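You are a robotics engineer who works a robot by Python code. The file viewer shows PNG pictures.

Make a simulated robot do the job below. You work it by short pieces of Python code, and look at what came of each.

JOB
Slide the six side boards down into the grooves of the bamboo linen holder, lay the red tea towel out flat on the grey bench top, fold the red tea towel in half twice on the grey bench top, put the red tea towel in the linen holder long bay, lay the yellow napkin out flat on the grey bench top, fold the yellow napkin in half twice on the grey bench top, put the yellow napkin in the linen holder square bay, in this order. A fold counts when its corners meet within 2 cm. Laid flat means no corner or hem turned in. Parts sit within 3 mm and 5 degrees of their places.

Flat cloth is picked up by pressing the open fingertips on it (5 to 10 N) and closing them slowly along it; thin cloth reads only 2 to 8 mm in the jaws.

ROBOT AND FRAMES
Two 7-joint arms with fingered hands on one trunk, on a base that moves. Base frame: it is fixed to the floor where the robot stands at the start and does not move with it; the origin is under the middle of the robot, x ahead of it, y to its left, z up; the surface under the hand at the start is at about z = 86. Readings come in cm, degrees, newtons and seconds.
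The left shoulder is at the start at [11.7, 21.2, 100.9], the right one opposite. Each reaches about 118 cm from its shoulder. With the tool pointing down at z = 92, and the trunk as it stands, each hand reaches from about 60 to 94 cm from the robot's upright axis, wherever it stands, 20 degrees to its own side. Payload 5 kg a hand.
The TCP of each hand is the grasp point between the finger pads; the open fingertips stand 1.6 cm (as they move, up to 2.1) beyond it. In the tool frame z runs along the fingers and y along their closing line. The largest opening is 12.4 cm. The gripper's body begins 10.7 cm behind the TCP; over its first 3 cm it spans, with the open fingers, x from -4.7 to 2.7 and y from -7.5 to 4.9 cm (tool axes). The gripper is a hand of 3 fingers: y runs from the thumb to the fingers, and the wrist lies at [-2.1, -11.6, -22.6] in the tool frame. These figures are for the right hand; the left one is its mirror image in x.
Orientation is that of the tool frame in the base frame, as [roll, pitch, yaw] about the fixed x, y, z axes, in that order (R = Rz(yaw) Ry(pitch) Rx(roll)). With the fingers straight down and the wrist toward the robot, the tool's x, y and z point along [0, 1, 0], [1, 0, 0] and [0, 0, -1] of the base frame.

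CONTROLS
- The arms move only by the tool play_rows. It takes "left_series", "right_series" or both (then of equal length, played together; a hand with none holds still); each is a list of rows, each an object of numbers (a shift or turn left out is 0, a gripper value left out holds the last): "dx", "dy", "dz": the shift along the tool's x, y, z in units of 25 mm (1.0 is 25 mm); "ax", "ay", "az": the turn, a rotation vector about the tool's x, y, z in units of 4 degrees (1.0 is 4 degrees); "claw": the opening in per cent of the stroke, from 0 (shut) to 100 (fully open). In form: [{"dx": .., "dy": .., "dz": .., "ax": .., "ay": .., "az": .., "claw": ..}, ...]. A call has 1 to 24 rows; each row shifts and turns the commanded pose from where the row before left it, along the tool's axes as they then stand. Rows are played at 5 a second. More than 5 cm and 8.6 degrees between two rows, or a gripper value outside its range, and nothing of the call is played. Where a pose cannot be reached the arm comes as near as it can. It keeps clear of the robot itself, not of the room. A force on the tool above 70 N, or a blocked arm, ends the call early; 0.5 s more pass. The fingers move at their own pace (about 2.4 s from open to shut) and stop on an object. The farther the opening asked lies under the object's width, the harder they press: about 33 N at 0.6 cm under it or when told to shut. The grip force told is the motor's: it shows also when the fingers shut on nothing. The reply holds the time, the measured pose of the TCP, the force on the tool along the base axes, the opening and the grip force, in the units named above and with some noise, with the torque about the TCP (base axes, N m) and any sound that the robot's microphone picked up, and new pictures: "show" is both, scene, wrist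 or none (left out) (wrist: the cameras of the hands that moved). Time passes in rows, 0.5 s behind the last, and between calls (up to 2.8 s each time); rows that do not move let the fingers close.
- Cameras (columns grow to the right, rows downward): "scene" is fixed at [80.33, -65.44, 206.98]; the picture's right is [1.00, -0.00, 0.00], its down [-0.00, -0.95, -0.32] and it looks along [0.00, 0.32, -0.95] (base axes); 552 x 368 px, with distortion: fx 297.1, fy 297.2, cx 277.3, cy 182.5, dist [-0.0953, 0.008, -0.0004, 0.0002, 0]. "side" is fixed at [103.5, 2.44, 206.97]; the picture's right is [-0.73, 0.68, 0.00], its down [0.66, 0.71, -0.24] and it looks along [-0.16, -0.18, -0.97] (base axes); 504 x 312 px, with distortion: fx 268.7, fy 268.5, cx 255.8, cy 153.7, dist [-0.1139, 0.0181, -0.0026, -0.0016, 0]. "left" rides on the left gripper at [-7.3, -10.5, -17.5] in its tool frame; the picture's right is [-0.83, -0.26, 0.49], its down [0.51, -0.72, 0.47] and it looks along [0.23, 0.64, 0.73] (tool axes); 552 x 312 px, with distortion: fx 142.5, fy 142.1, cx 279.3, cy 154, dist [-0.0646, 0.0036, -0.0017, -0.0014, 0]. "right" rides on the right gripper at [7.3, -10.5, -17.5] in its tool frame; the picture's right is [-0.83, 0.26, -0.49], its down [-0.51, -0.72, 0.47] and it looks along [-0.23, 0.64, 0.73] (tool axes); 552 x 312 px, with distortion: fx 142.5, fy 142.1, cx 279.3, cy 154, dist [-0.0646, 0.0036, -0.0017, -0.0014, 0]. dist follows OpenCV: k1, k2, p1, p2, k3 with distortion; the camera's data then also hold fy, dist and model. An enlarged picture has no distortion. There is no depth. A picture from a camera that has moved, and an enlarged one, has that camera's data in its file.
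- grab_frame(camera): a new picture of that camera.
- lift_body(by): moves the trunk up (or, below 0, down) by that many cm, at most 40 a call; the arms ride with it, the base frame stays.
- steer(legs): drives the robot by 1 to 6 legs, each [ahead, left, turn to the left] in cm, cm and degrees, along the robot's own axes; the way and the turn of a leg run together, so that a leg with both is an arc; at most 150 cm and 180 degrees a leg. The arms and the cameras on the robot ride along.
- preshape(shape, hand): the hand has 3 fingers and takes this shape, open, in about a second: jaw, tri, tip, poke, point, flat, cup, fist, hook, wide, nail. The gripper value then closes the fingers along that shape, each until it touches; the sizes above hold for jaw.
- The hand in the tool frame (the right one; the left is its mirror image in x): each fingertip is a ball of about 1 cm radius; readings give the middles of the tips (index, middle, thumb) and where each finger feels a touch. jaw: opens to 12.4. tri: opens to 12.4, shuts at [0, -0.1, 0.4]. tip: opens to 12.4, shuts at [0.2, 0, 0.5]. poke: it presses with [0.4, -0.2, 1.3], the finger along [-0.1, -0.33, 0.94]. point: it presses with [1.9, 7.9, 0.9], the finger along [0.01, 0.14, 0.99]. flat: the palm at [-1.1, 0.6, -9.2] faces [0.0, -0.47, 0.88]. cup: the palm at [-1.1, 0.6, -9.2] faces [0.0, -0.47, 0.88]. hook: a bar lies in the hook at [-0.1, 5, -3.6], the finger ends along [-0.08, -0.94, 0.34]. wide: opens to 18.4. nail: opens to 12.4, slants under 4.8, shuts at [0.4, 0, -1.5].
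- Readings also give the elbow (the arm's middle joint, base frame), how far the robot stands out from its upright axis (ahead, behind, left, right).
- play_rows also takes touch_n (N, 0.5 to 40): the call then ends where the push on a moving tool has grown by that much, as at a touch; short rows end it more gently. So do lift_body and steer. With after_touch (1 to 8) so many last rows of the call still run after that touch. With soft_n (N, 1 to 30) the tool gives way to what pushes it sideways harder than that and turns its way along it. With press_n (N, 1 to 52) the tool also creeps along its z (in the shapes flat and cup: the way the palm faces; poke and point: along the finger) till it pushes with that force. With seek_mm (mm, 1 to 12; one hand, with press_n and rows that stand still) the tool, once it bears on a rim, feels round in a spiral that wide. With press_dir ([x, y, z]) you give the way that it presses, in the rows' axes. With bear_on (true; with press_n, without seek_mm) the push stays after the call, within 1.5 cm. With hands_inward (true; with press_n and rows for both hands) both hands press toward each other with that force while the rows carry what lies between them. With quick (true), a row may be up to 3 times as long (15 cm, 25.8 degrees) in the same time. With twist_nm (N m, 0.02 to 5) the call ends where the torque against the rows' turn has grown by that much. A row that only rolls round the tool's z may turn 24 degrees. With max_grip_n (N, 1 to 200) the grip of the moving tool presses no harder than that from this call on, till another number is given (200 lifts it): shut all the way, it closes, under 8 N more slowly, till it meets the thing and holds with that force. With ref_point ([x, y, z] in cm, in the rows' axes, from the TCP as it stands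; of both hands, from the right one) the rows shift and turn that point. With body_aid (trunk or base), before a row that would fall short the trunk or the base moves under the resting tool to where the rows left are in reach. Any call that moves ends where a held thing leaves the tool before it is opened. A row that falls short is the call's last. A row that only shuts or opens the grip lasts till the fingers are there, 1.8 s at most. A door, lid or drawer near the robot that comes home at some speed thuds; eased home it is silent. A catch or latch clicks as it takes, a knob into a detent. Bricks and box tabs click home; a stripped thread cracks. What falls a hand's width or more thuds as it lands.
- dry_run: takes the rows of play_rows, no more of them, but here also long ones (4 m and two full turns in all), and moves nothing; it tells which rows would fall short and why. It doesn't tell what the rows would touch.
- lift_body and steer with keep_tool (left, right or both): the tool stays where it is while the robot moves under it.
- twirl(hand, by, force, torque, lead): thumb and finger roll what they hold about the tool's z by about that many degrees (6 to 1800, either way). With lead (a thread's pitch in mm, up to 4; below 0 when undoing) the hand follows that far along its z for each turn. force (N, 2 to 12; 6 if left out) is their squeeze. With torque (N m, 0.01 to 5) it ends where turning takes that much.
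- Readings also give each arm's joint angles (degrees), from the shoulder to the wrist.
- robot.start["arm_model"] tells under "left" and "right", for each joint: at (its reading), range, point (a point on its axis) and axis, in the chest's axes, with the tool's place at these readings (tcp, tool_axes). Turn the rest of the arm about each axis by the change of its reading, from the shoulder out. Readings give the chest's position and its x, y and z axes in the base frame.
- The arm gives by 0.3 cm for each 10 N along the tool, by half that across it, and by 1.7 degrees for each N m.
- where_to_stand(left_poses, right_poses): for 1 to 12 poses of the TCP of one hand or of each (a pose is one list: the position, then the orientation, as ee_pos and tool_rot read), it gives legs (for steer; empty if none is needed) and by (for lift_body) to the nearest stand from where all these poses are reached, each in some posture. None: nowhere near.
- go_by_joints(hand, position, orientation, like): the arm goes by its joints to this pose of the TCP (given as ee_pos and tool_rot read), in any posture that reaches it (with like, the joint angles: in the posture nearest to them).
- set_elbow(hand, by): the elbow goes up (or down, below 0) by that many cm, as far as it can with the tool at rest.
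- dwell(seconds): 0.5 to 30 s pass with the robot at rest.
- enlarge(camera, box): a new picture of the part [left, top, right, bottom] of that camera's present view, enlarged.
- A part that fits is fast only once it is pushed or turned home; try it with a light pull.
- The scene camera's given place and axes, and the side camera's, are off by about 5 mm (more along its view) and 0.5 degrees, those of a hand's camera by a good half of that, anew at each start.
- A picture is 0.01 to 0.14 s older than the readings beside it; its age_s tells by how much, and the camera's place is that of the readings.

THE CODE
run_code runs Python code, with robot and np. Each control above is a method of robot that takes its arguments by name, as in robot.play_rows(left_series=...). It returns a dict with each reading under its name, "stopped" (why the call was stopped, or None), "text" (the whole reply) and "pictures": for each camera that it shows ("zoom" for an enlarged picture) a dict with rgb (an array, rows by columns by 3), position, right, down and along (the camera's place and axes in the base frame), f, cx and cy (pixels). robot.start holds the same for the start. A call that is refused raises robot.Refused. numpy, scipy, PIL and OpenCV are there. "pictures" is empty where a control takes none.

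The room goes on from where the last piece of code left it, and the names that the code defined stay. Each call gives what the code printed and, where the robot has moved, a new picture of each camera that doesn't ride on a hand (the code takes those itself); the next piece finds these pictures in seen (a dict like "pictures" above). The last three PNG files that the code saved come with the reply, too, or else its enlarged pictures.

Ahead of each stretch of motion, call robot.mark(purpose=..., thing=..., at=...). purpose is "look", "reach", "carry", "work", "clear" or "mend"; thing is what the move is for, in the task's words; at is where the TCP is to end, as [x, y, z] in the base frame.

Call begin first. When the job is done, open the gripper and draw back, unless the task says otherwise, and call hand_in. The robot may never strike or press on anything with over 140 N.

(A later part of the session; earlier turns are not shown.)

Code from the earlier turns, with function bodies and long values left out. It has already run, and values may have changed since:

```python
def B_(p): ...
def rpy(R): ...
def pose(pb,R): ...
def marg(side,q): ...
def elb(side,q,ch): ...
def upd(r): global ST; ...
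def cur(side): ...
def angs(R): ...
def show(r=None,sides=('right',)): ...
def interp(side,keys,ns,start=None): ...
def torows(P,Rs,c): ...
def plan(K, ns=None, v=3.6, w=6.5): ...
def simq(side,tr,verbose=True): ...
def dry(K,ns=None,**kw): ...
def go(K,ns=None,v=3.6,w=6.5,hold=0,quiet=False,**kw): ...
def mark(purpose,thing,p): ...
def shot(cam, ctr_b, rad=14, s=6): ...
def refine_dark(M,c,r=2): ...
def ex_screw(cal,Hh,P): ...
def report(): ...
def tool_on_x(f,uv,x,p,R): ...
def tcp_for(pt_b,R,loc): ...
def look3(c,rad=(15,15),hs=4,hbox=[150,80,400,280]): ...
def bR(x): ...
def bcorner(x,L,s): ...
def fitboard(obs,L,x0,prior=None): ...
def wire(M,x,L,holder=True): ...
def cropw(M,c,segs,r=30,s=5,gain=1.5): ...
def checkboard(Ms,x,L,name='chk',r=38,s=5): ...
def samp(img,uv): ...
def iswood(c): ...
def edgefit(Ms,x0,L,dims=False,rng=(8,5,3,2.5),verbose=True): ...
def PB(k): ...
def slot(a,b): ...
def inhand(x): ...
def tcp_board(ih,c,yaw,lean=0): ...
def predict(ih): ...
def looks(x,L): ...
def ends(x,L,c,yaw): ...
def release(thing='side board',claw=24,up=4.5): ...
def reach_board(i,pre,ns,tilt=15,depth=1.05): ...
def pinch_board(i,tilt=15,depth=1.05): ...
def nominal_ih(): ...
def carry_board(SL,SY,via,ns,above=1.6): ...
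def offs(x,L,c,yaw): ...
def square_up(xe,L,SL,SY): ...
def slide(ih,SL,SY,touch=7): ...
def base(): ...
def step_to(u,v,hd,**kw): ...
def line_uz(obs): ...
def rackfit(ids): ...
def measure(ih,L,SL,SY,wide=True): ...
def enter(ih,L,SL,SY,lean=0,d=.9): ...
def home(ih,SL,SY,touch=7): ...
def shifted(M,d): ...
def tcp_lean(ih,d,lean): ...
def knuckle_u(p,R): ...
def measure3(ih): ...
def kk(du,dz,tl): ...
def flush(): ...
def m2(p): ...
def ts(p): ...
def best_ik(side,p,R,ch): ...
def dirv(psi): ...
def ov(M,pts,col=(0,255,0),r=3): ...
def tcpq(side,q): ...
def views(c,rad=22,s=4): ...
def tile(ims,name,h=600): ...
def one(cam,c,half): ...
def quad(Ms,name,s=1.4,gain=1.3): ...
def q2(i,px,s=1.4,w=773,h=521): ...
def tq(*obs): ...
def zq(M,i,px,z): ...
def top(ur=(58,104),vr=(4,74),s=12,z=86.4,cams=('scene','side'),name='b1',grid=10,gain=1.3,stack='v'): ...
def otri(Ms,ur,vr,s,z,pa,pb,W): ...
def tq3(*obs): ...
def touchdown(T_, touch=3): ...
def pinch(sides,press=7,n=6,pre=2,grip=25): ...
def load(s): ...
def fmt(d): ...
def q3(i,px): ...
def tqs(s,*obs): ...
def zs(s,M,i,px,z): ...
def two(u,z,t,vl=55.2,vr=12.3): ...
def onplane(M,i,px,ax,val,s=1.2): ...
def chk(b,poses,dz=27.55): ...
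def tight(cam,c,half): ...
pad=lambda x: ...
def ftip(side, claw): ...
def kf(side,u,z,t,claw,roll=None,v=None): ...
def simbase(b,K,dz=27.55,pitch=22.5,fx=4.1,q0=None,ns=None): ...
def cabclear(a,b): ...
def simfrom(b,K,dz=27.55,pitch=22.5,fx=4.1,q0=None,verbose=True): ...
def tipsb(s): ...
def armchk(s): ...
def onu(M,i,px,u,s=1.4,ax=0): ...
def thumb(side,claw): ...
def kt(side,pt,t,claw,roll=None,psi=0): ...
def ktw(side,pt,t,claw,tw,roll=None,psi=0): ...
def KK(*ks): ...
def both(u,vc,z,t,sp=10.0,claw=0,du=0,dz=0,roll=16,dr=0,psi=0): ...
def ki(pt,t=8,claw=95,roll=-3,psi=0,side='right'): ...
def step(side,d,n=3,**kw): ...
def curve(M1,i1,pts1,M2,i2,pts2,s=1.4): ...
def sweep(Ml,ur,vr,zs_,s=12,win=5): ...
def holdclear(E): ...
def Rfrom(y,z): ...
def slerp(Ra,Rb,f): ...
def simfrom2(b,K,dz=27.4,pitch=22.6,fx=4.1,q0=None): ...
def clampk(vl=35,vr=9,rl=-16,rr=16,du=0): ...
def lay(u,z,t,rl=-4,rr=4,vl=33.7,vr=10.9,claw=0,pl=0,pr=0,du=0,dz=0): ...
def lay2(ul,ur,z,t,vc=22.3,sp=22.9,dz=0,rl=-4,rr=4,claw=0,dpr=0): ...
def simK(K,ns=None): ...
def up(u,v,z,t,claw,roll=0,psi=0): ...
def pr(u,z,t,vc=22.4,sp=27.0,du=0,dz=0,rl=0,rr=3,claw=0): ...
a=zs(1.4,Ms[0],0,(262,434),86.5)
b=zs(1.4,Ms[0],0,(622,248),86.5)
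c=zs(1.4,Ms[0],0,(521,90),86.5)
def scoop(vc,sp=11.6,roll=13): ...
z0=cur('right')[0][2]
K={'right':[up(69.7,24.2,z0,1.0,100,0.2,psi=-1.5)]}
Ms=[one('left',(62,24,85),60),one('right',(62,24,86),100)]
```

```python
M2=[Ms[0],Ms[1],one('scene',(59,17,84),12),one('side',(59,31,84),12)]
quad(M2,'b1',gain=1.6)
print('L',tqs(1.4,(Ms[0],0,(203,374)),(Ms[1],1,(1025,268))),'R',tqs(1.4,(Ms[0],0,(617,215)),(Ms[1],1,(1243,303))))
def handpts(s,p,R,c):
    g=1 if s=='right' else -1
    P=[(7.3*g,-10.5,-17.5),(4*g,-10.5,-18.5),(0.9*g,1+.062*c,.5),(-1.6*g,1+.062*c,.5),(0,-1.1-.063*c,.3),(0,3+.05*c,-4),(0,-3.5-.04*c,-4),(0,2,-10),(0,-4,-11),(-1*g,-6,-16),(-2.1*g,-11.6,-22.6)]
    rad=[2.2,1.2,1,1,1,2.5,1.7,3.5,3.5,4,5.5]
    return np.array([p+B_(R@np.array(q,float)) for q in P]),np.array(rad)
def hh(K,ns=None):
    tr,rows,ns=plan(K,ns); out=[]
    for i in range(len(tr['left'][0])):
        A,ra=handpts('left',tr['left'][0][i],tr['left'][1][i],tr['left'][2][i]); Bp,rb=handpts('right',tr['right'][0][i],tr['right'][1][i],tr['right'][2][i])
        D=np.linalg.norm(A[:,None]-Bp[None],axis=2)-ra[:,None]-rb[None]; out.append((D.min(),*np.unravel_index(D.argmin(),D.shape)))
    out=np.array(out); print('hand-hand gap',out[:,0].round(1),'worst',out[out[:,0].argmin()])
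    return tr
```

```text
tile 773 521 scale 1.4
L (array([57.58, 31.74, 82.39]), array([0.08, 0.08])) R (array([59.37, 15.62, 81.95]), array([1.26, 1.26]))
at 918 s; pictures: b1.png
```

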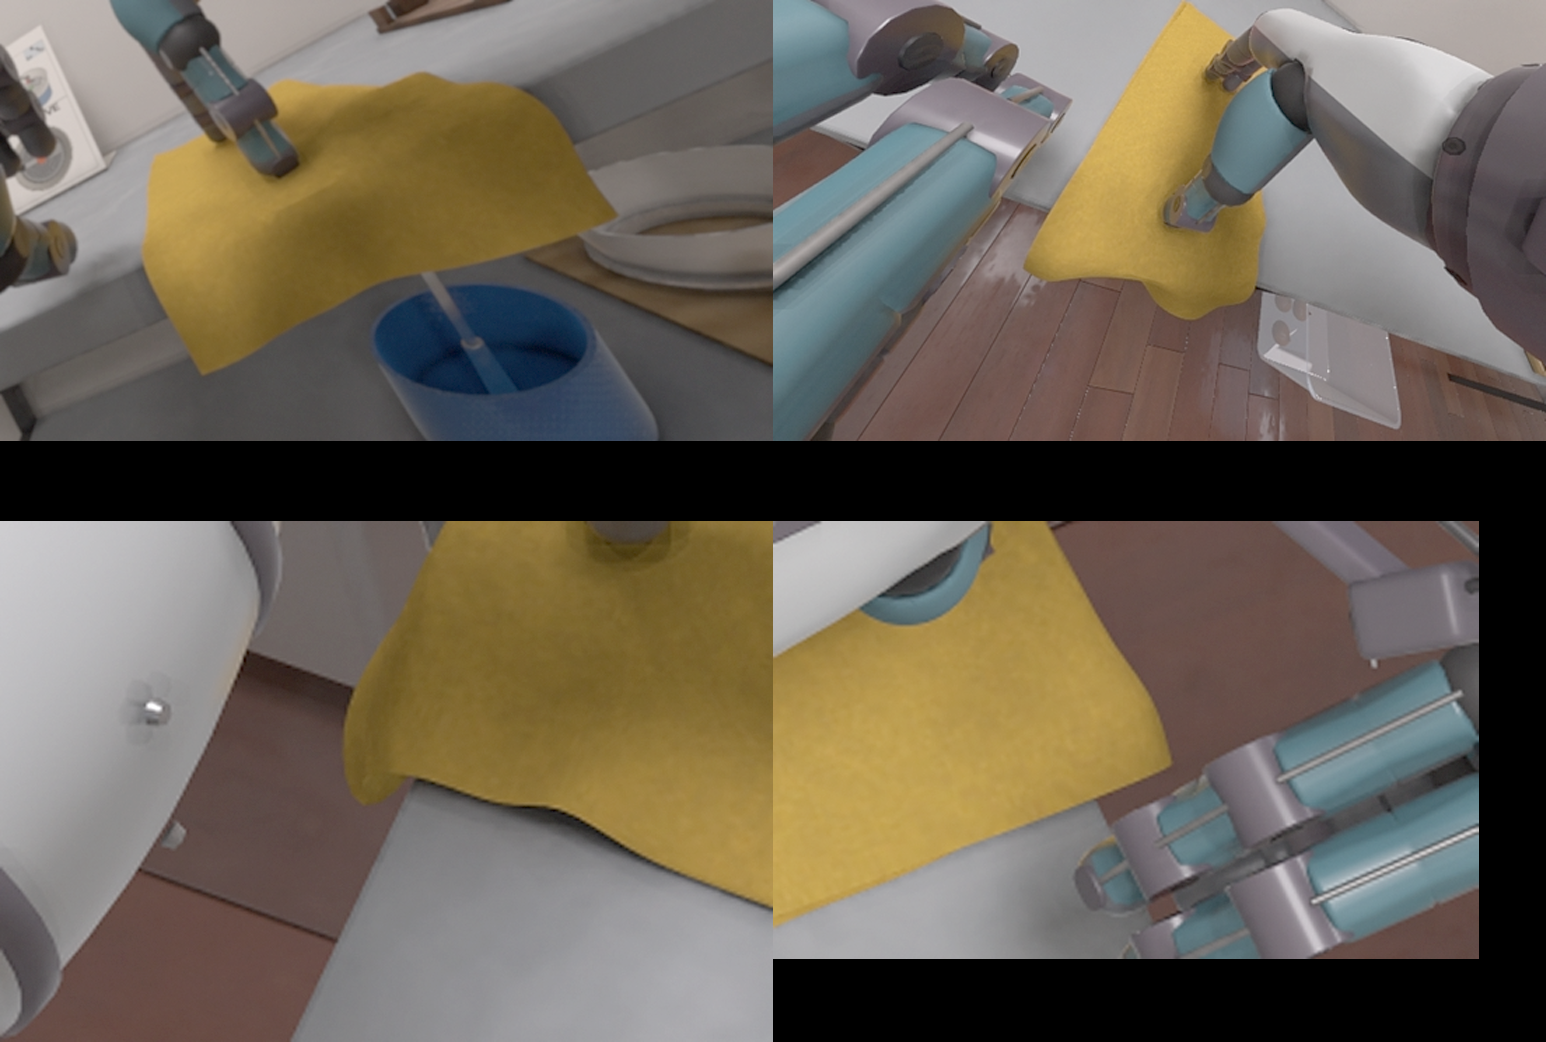

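```python
print('R',tqs(1.4,(M2[0],0,(617,215)),(M2[2],2,(367,803))))
VV={'left':29.7,'right':18.5}; ROLL={'left':-14,'right':14}
pl,Rl=cur('left'); p,R=cur('right')
K={'right':[up(69.4,23.6,90,3,100,2,psi=-1),up(66.5,19.5,94.6,20,95,9),kf('right',64.5,95,46,75,v=17.8),kt('right',(55.3,18.3,81),66,64),kt('right',(57,18.5,79.2),75,66),kt('right',(60.6,18.5,79.3),78,64)],
   'left':[(pl+(-.5,0.2,-.3),Rl,32),kt('left',(56.5,35.5,86.5),57,42,-4),kt('left',(54.8,33,82.5),63,55,-10),kt('left',(55.3,30.3,79.9),70,62),kt('left',(57,29.7,79.3),76,64),kt('left',(59.9,29.7,79.5),78,62)]}
ns=[2,4,6,6,3,3]
simK(K,ns); tr=hh(K,ns)
for s in K:
    print(s,[ (tr[s][0][i]+B_(tr[s][1][i]@thumb(s,tr[s][2][i])))[[0,2]].round(1).tolist() for i in range(0,len(tr[s][0]),2)])
    print(s,[ (tr[s][0][i]+B_(tr[s][1][i]@ftip(s,tr[s][2][i])))[[0,2]].round(1).tolist() for i in range(0,len(tr[s][0]),2)])
```

```text
R (array([58.61, 17.11, 81.71]), array([0.03, 0.03]))
right [2 4 6 6 3 3] err 0.00 marg 20 cab 40.1 hold 16 [ 47.   7. -81.  86. -94. -72. 109.] [ 28. -32.  85.]
left [2 4 6 6 3 3] err 0.00 marg 23 cab 9.9 hold 66 [  2.  26.   6. 100.   3.  37.  29.] [-6. 33. 87.]
hand-hand gap [ 3.   4.   5.5  6.9  8.6 10.1 11.  11.2 11.4 11.5 11.7 11.4 10.1  8.6  7.2  5.7  4.4  3.4  2.5  1.9  1.4  1.3  1.3  1.3  1.3] worst [1.27 0.   0.  ]
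right [[62.2, 87.0], [62.0, 89.4], [61.2, 91.4], [59.9, 92.0], [58.6, 90.7], [57.1, 88.9], [56.1, 87.2], [55.5, 85.1], [55.1, 82.8], [55.3, 81.0], [56.3, 79.5], [58.2, 79.2], [60.6, 79.3]]
right [[76.8, 86.9], [76.6, 89.8], [75.3, 93.5], [73.2, 96.3], [70.4, 96.5], [67.2, 96.0], [64.5, 95.0], [62.6, 93.5], [61.0, 91.6], [60.0, 90.0], [60.0, 89.1], [61.2, 89.0], [63.3, 89.0]]
left [[59.6, 88.6], [59.1, 88.2], [57.8, 87.4], [56.5, 86.5], [55.7, 85.3], [55.0, 83.8], [54.8, 82.5], [54.9, 81.5], [55.1, 80.6], [55.3, 79.9], [56.3, 79.4], [58.0, 79.4], [59.9, 79.5]]
left [[63.1, 93.3], [62.7, 93.1], [61.7, 92.9], [60.7, 92.5], [60.0, 91.9], [59.4, 91.0], [59.2, 90.3], [59.2, 89.7], [59.2, 89.2], [59.1, 89.0], [59.5, 88.9], [60.7, 89.0], [62.4, 89.0]]
at 918 s; pictures: none, as the robot has not moved
```

```python
mark('reach','yellow napkin',(61,24,84.5))
r=go(K,ns=ns,hold=1); armchk('left'); armchk('right')
for s in K: print(tipsb(s).round(2))
M2=[tight('left',(59,22,83),50),tight('right',(59,26,83),50),one('scene',(62,24,85),22),one('side',(62,24,85),22)]
quad(M2,'b1',gain=1.7)
```

```text
| left joints allow a turn about the tool's z of: [140.0, -60.0]
  | right joints allow a turn about the tool's z of: [110.0, -260.0]
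  | stops so far: 1, the hardest at 90 N
right t 923.8 p [61.38 18.46 84.11] psi/tilt/roll [-0.05 78.05 14.14] F [-0.02  0.32 -0.1 ] T [-0.02 -0.01  0.04] w 8.05 gf 0.1
   tips [[0.82, 4.91, 0.47], [-1.48, 4.98, 0.55], [-0.1, -4.97, 0.36]] q [68.2, 5.7, -108.3, 85.8, -70.8, -94.6, 113.0] elbow [ 41.23 -29.61  94.84]
left t 923.8 p [60.36 29.97 84.61] psi/tilt/roll [  0.13  77.95 -14.03] F [0.02 0.22 0.  ] T [-0.04 -0.01  0.02] w 7.59 gf 0.1
   tips [[-0.83, 4.83, 0.49], [1.46, 4.88, 0.51], [-0.03, -4.83, 0.27]] q [2.3, 25.6, 6.1, 100.1, 2.8, 36.8, 29.1] elbow [-6.16 33.38 87.19]
left elbow [-6.  33.3 87.4] wrist [37.  37.3 77.7] cab 11.3
right elbow [ 41.3 -29.7  94.7] wrist [38.1 10.9 77.2] cab 40.3
[[62.64 19.37 88.86]
 [63.28 17.16 88.8 ]
 [60.71 18.46 79.17]]
[[61.63 29.05 89.28]
 [62.2  31.27 89.21]
 [59.6  29.88 79.83]]
tile 773 521 scale 1.4
at 924 s; pictures: scene, side, b1.png
```

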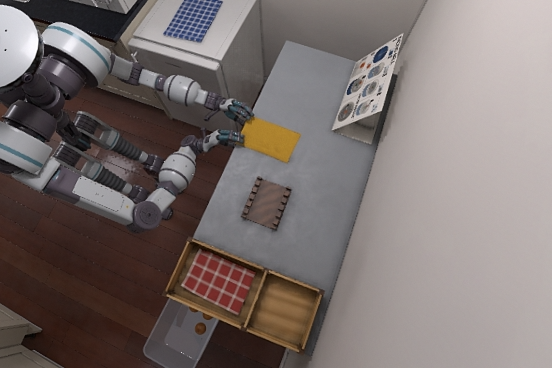

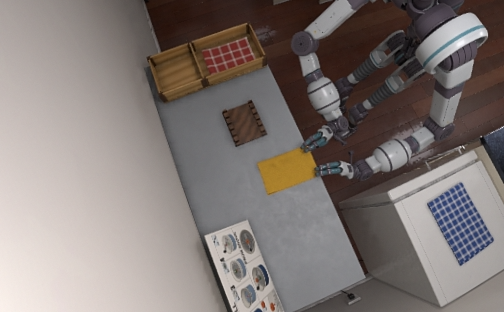

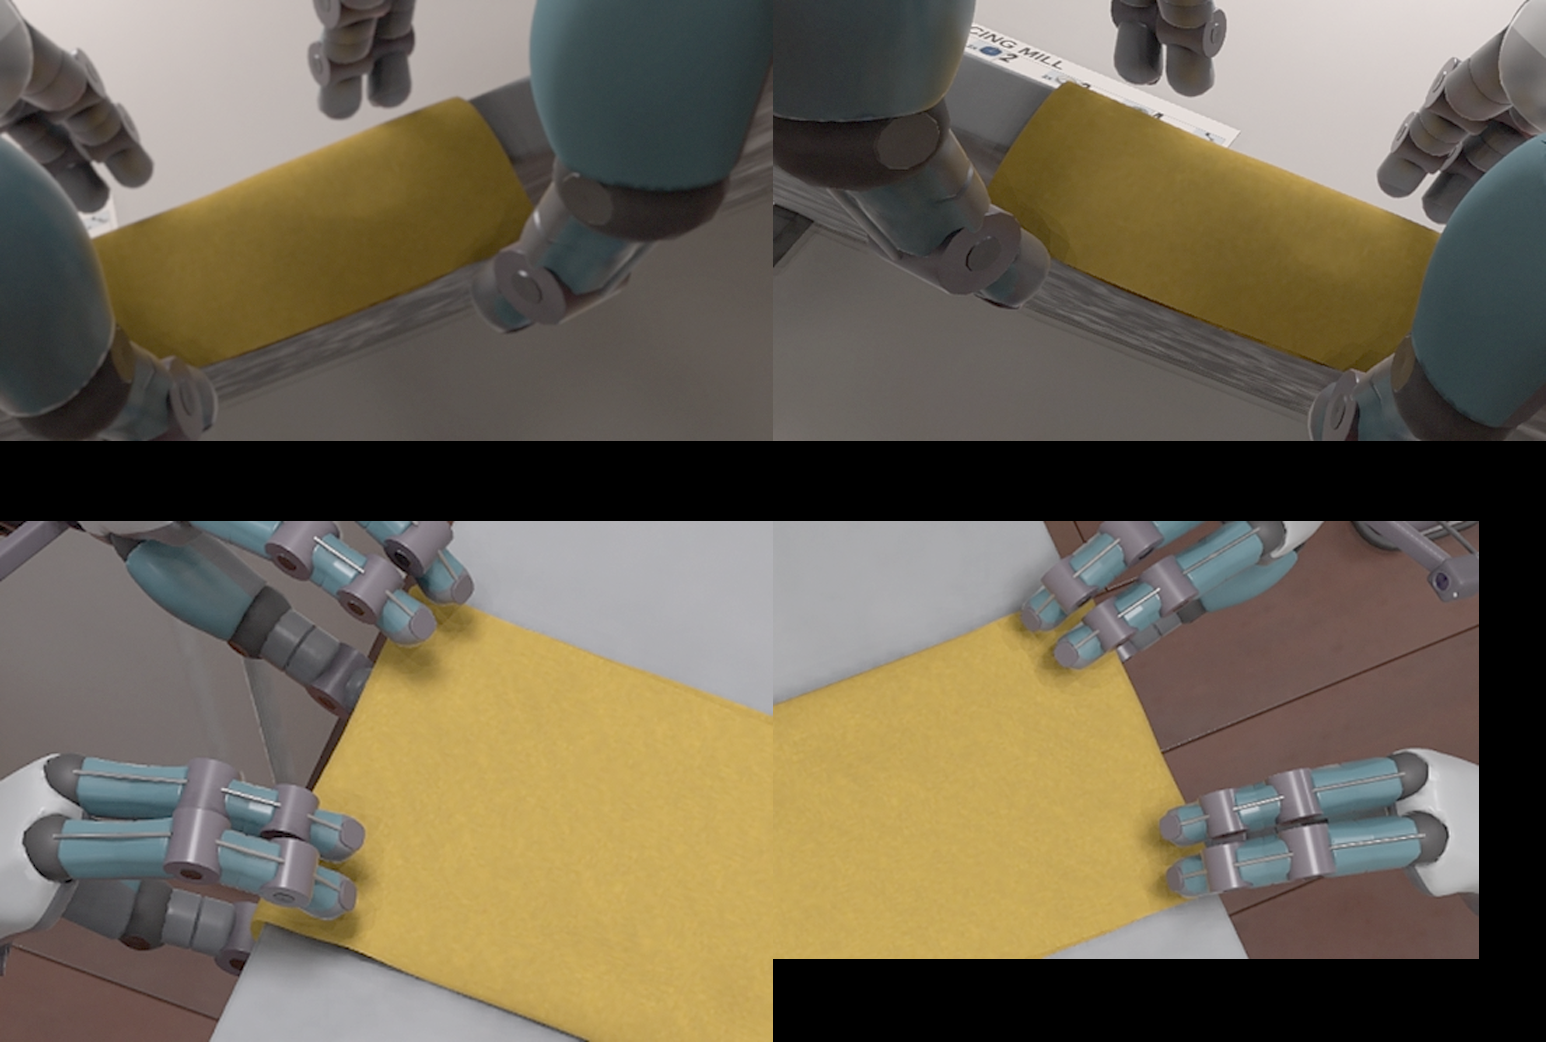

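```python
for u in (59,60,60.6): print(u,[onu(M2[0],0,p,u) for p in ((210,363),(350,310),(485,260))],[onu(M2[1],1,p,u) for p in ((1055,260),(1200,316),(1360,372))])
Mt=top((52,94),(8,40),s=17,stack='h',grid=5,name='b2')
M3=[tight('left',(60,18.5,81),18),tight('right',(60,29.7,81),18)]
quad(M3,'b1',gain=1.9)
```

```text
59 [array([59.  , 28.3 , 80.31]), array([59.  , 23.63, 80.29]), array([59.  , 19.27, 80.24])] [array([59.  , 28.5 , 80.31]), array([59.  , 24.01, 80.31]), array([59.  , 18.98, 80.47])]
60 [array([60.  , 28.39, 80.42]), array([60.  , 23.47, 80.4 ]), array([60.  , 18.89, 80.35])] [array([60.  , 28.89, 80.45]), array([60.  , 24.16, 80.45]), array([60.  , 18.85, 80.62])]
60.6 [array([60.6 , 28.44, 80.49]), array([60.6 , 23.38, 80.47]), array([60.6 , 18.65, 80.41])] [array([60.6 , 29.13, 80.53]), array([60.6 , 24.24, 80.54]), array([60.6 , 18.77, 80.71])]
tile 773 521 scale 1.4
at 924 s; pictures: b2.png, b1.png
```

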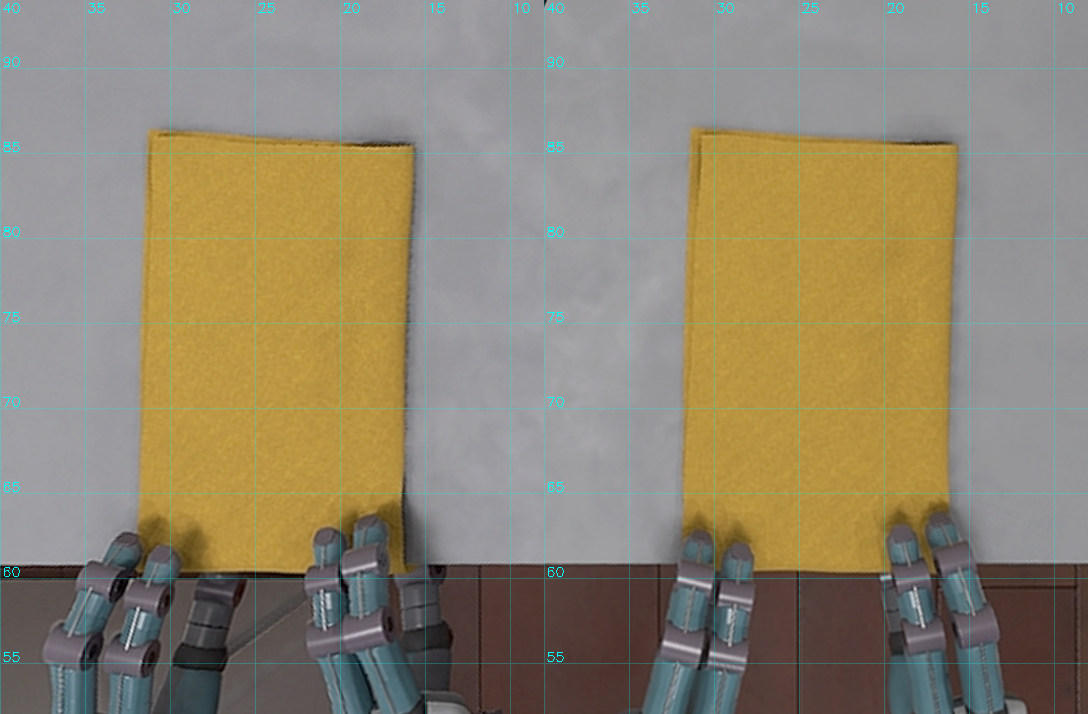

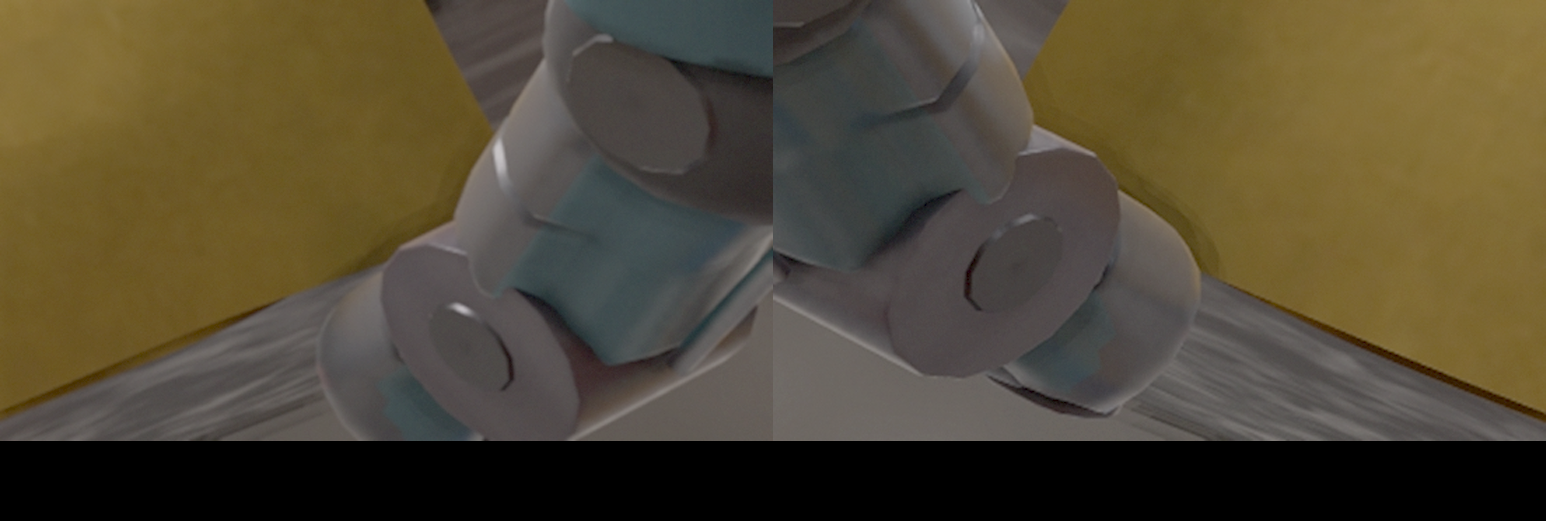

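```python
K={'right':[kt('right',(60.7,18.4,78.1),80,70),kt('right',(62.9,18.6,77.9),80,72)],
   'left':[kt('left',(59.8,29.9,78.1),80,70),kt('left',(62.9,29.7,77.9),80,72)]}
hh(K,[3,3])
r=go(K,ns=[3,3],hold=1,quiet=True)
for s in K: print(tipsb(s).round(2))
M2=[tight('left',(60,22,82),45),tight('right',(60,26,82),45),tight('left',(60,18.5,81),18),tight('right',(60,29.7,81),18)]
quad(M2,'b1',gain=1.8)
```

```text
hand-hand gap [1.5 1.6 1.6 1.7 1.5 1.3 1.2] worst [1.16 0.   0.  ]
[[64.89 19.46 88.89]
 [65.42 17.17 88.84]
 [63.11 18.68 78.12]]
[[64.78 28.55 88.69]
 [65.33 30.76 88.58]
 [62.87 29.42 77.93]]
tile 773 521 scale 1.4
at 926 s; pictures: scene, side, b1.png
```

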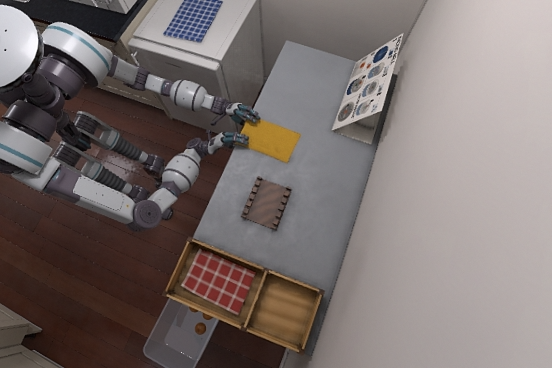

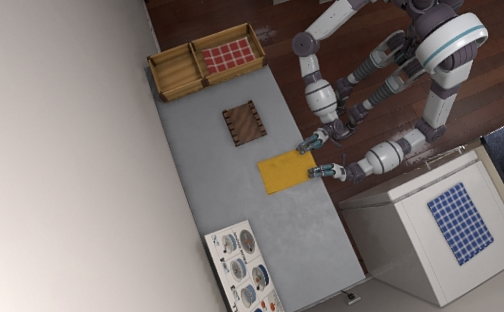

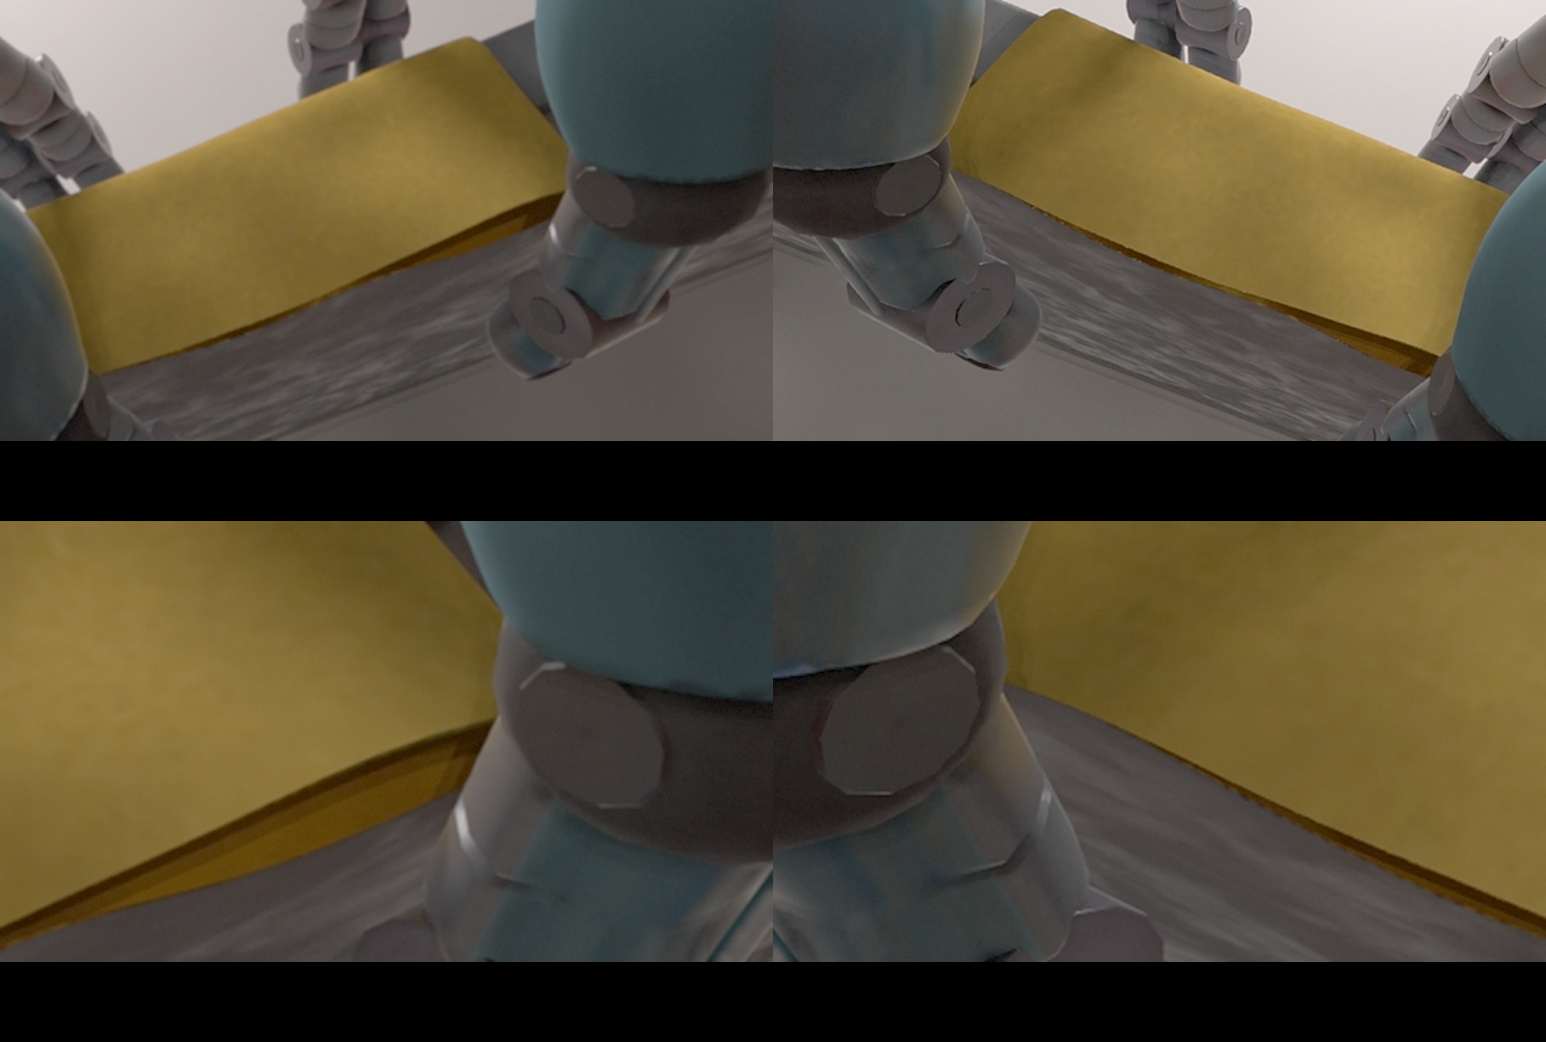

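```python
VV={'left':29.7,'right':18.4}
K={s:[kt(s,(61.6,VV[s],79.2),80,64),kt(s,(59.7,VV[s],81.3),79,50),kt(s,(58.3,VV[s],83.4),77,36),kt(s,(57.4,VV[s],85.2),74,24)] for s in VV}
mark('reach','yellow napkin',(57.8,24,87.5))
r=go(K,ns=[2,3,3,3],hold=1,quiet=True)
for s in K: print(tipsb(s).round(2))
M2=[tight('left',(57,21,86),40),tight('right',(57,27,86),40),one('scene',(58,24,86),20),one('side',(58,24,86),20)]
quad(M2,'b1',gain=1.8)
```

```text
[[58.61 28.84 90.11]
 [59.2  31.2  90.05]
 [57.35 29.76 85.33]]
[[58.84 19.26 89.91]
 [59.35 16.95 89.77]
 [57.52 18.48 85.21]]
tile 773 521 scale 1.4
at 929 s; pictures: scene, side, b1.png
```

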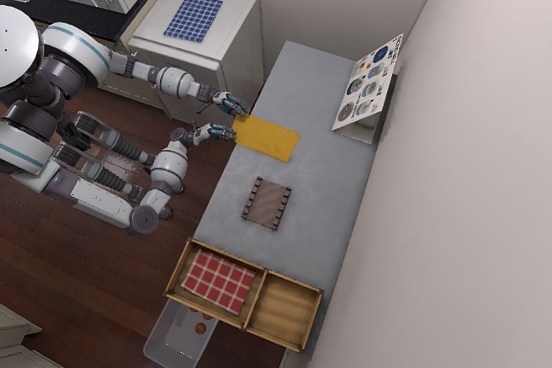

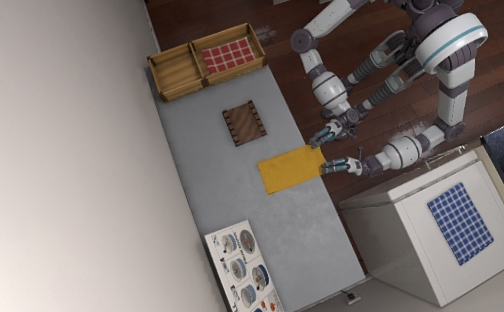

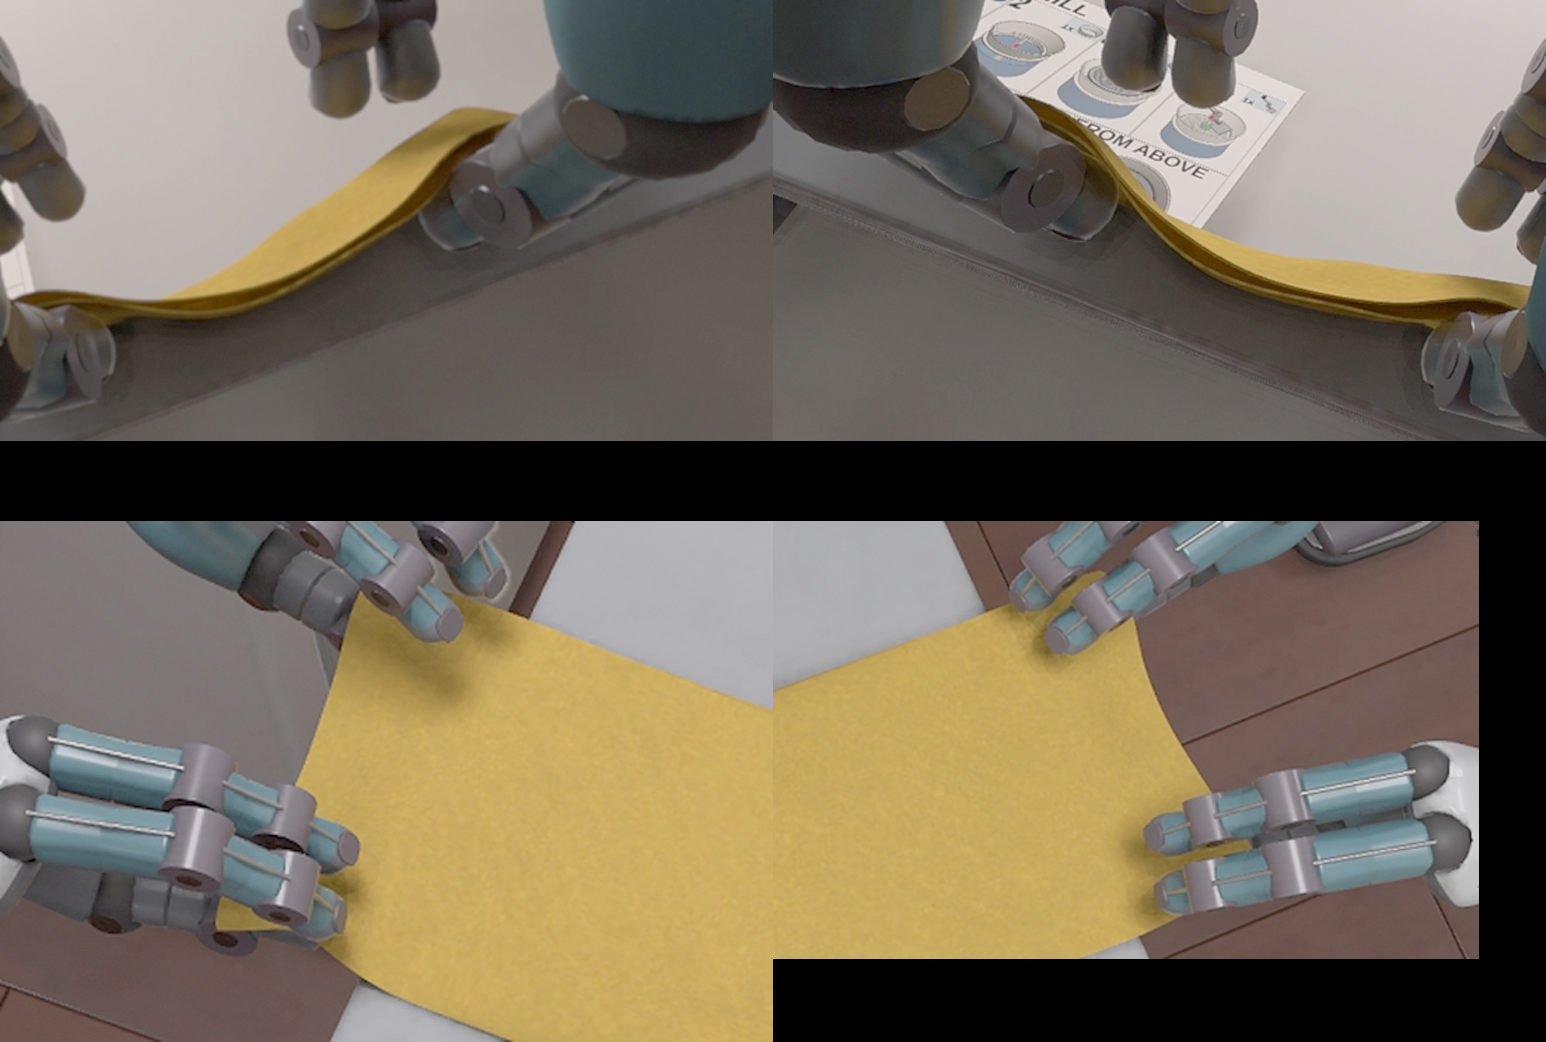

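```python
M3=[tight('left',(56.5,18,86.5),16),tight('right',(56.5,18,86.5),22),one('scene',(57,17.5,87),9),one('side',(57,17.5,87),9)]
quad(M3,'b1',gain=1.8)
Mt=top((52,66),(12,36),s=36,stack='v',grid=2,name='b2',z=86.8)
```

```text
tile 773 521 scale 1.4
at 929 s; pictures: b1.png, b2.png
```

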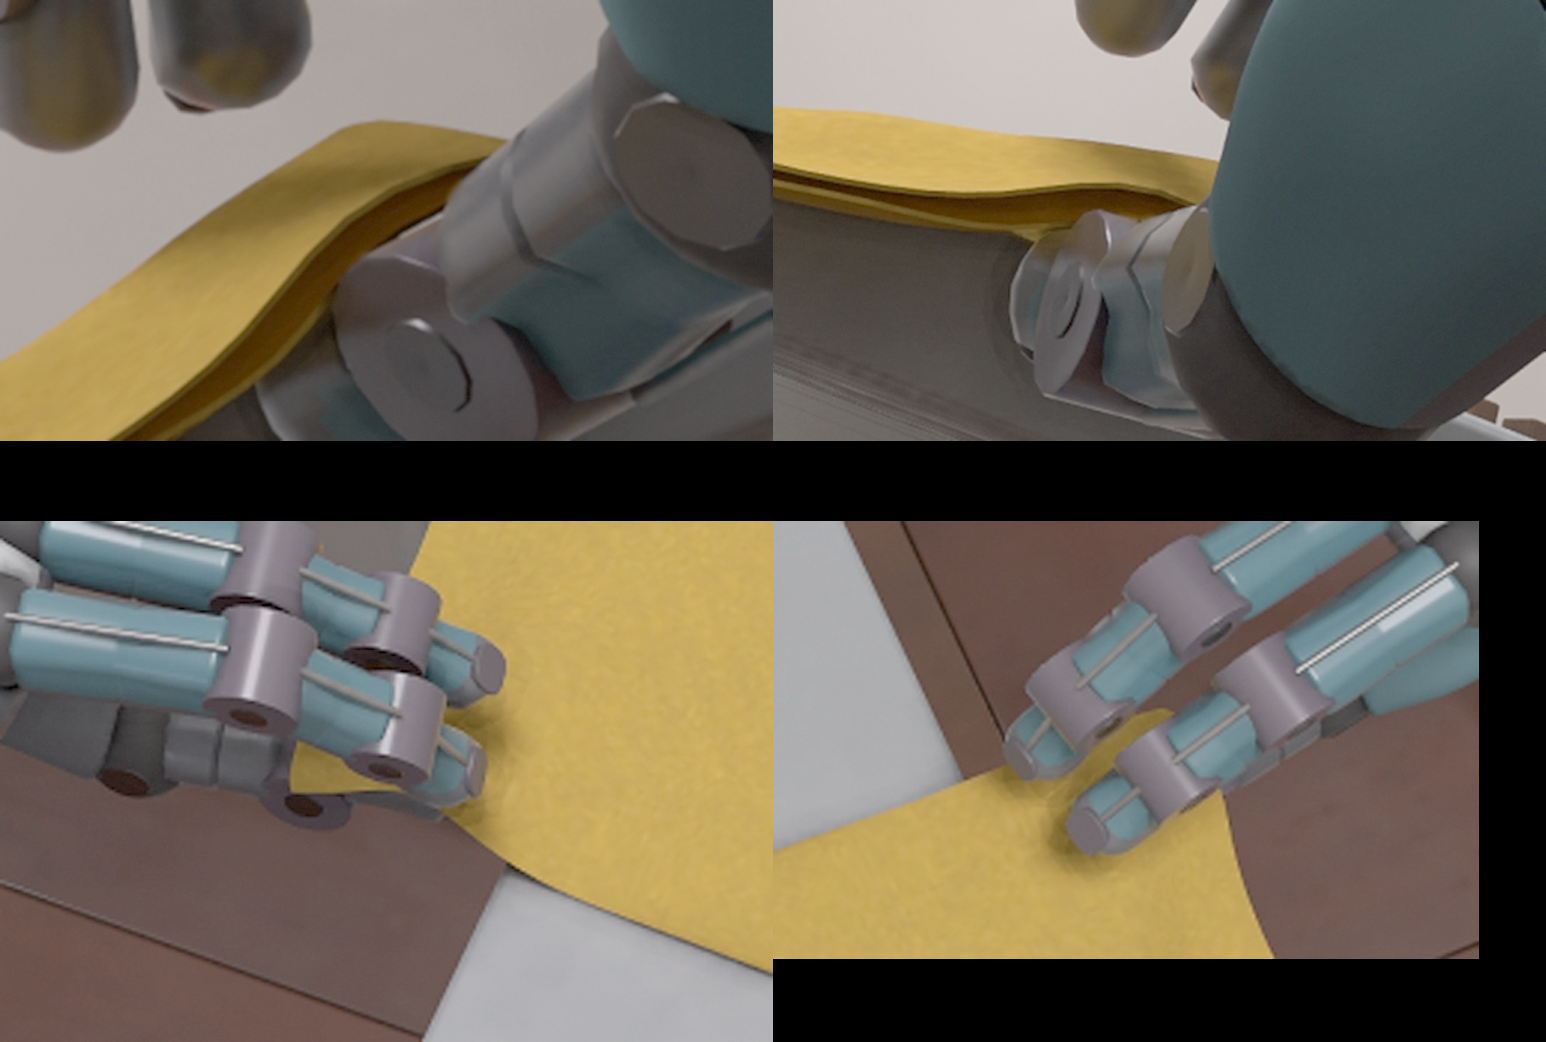

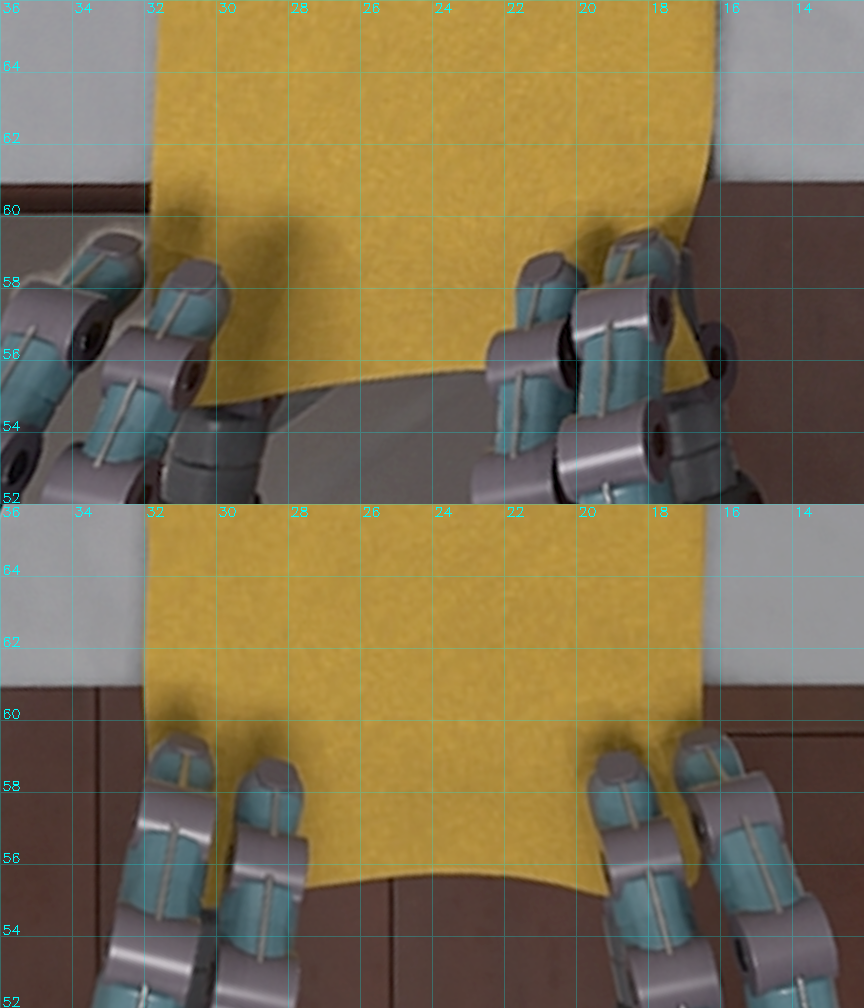

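```python
VV={'left':29.8,'right':18.6}
K={s:[kt(s,(57.3,VV[s],85.7),72,8),kt(s,(57.2,VV[s],86.0),70,0)] for s in VV}
r=go(K,ns=[3,3],hold=4,max_grip_n=15)
for s in K: print(tipsb(s).round(2))
M2=[tight('left',(57,21,87),36),tight('right',(57,27,87),36),one('scene',(58,24,86),20),one('side',(58,24,86),20)]
quad(M2,'b1',gain=1.8)
Mt=top((52,94),(8,40),s=17,stack='h',grid=5,name='b2')
def p2(u,z,t,vc=24.2,sp=11.5,du=0,dz=0,roll=14,claw=0,psi=0): return both(u,vc,z,t,sp,claw,du,dz,roll,0,psi)
for vt,ut in ((26,55.8),(28,55.8)):
    K=KK(p2(56.7,92.5,68,sp=11.3),p2(56,105,68,vc=(vt+24.2)/2),p2(ut,115.3,68,vc=vt),p2(55,104,60,vc=(vt+24.2)/2)); simK(K); hh(K)
```

```text
| left joints allow a turn about the tool's z of: [210.0, -50.0]
  | right joints allow a turn about the tool's z of: [120.0, -270.0]
  | stops so far: 1, the hardest at 90 N
left t 931.1 p [57.27 29.95 87.05] psi/tilt/roll [  0.57  70.04 -14.19] F [-0.35  0.62 -0.3 ] T [-0.03  0.01  0.  ] w 0.0 gf 15.4
   tips [[-1.01, 0.7, 0.57], [1.59, 0.46, 0.54], [-0.01, -1.05, 0.52]] q [-4.9, 28.8, 9.2, 110.7, 3.7, 25.0, 32.5] elbow [-10.8   35.68  90.47]
right t 931.1 p [57.39 18.64 87.01] psi/tilt/roll [-0.97 69.97 15.04] F [-0.53  0.54  0.2 ] T [-0.01 -0.    0.  ] w 0.02 gf 14.8
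   tips [[1.07, 0.52, 0.54], [-1.6, 0.26, 0.59], [0.08, -1.08, 0.55]] q [66.3, 7.8, -104.5, 97.6, -66.3, -93.9, 104.5] elbow [ 40.3  -31.28  93.78]
[[57.8  28.83 87.6 ]
 [58.27 31.36 87.17]
 [57.38 29.81 85.89]]
[[57.82 19.8  87.41]
 [58.39 17.23 86.92]
 [57.51 18.85 85.82]]
tile 773 521 scale 1.4
left [3 4 3 4] err 0.00 marg 7 cab 10.8 hold 71 [-14.  43.  24. 134.  13.  -3.  42.] [-13.  46.  99.]
right [3 4 3 4] err 0.00 marg 21 cab 39.9 hold 23 [ 42.   2. -70. 119. -65. -71.  66.] [ 25. -27.  84.]
hand-hand gap [1.  1.1 1.2 1.2 1.2 1.3 1.4 1.4 1.4 1.4 1.4 1.4 1.4 1.4 1.4] worst [1.04 0.   0.  ]
left [3 4 3 4] err 0.00 marg 8 cab 10.8 hold 71 [-15.  43.  25. 133.  13.  -2.  43.] [-13.  46. 100.]
right [3 4 3 4] err 0.00 marg 19 cab 39.9 hold 23 [ 43.   1. -71. 117. -65. -72.  66.] [ 25. -26.  84.]
hand-hand gap [1.  1.1 1.2 1.2 1.2 1.3 1.4 1.4 1.4 1.4 1.4 1.4 1.4 1.4 1.4] worst [1.04 0.   0.  ]
at 932 s; pictures: scene, side, b1.png, b2.png
```

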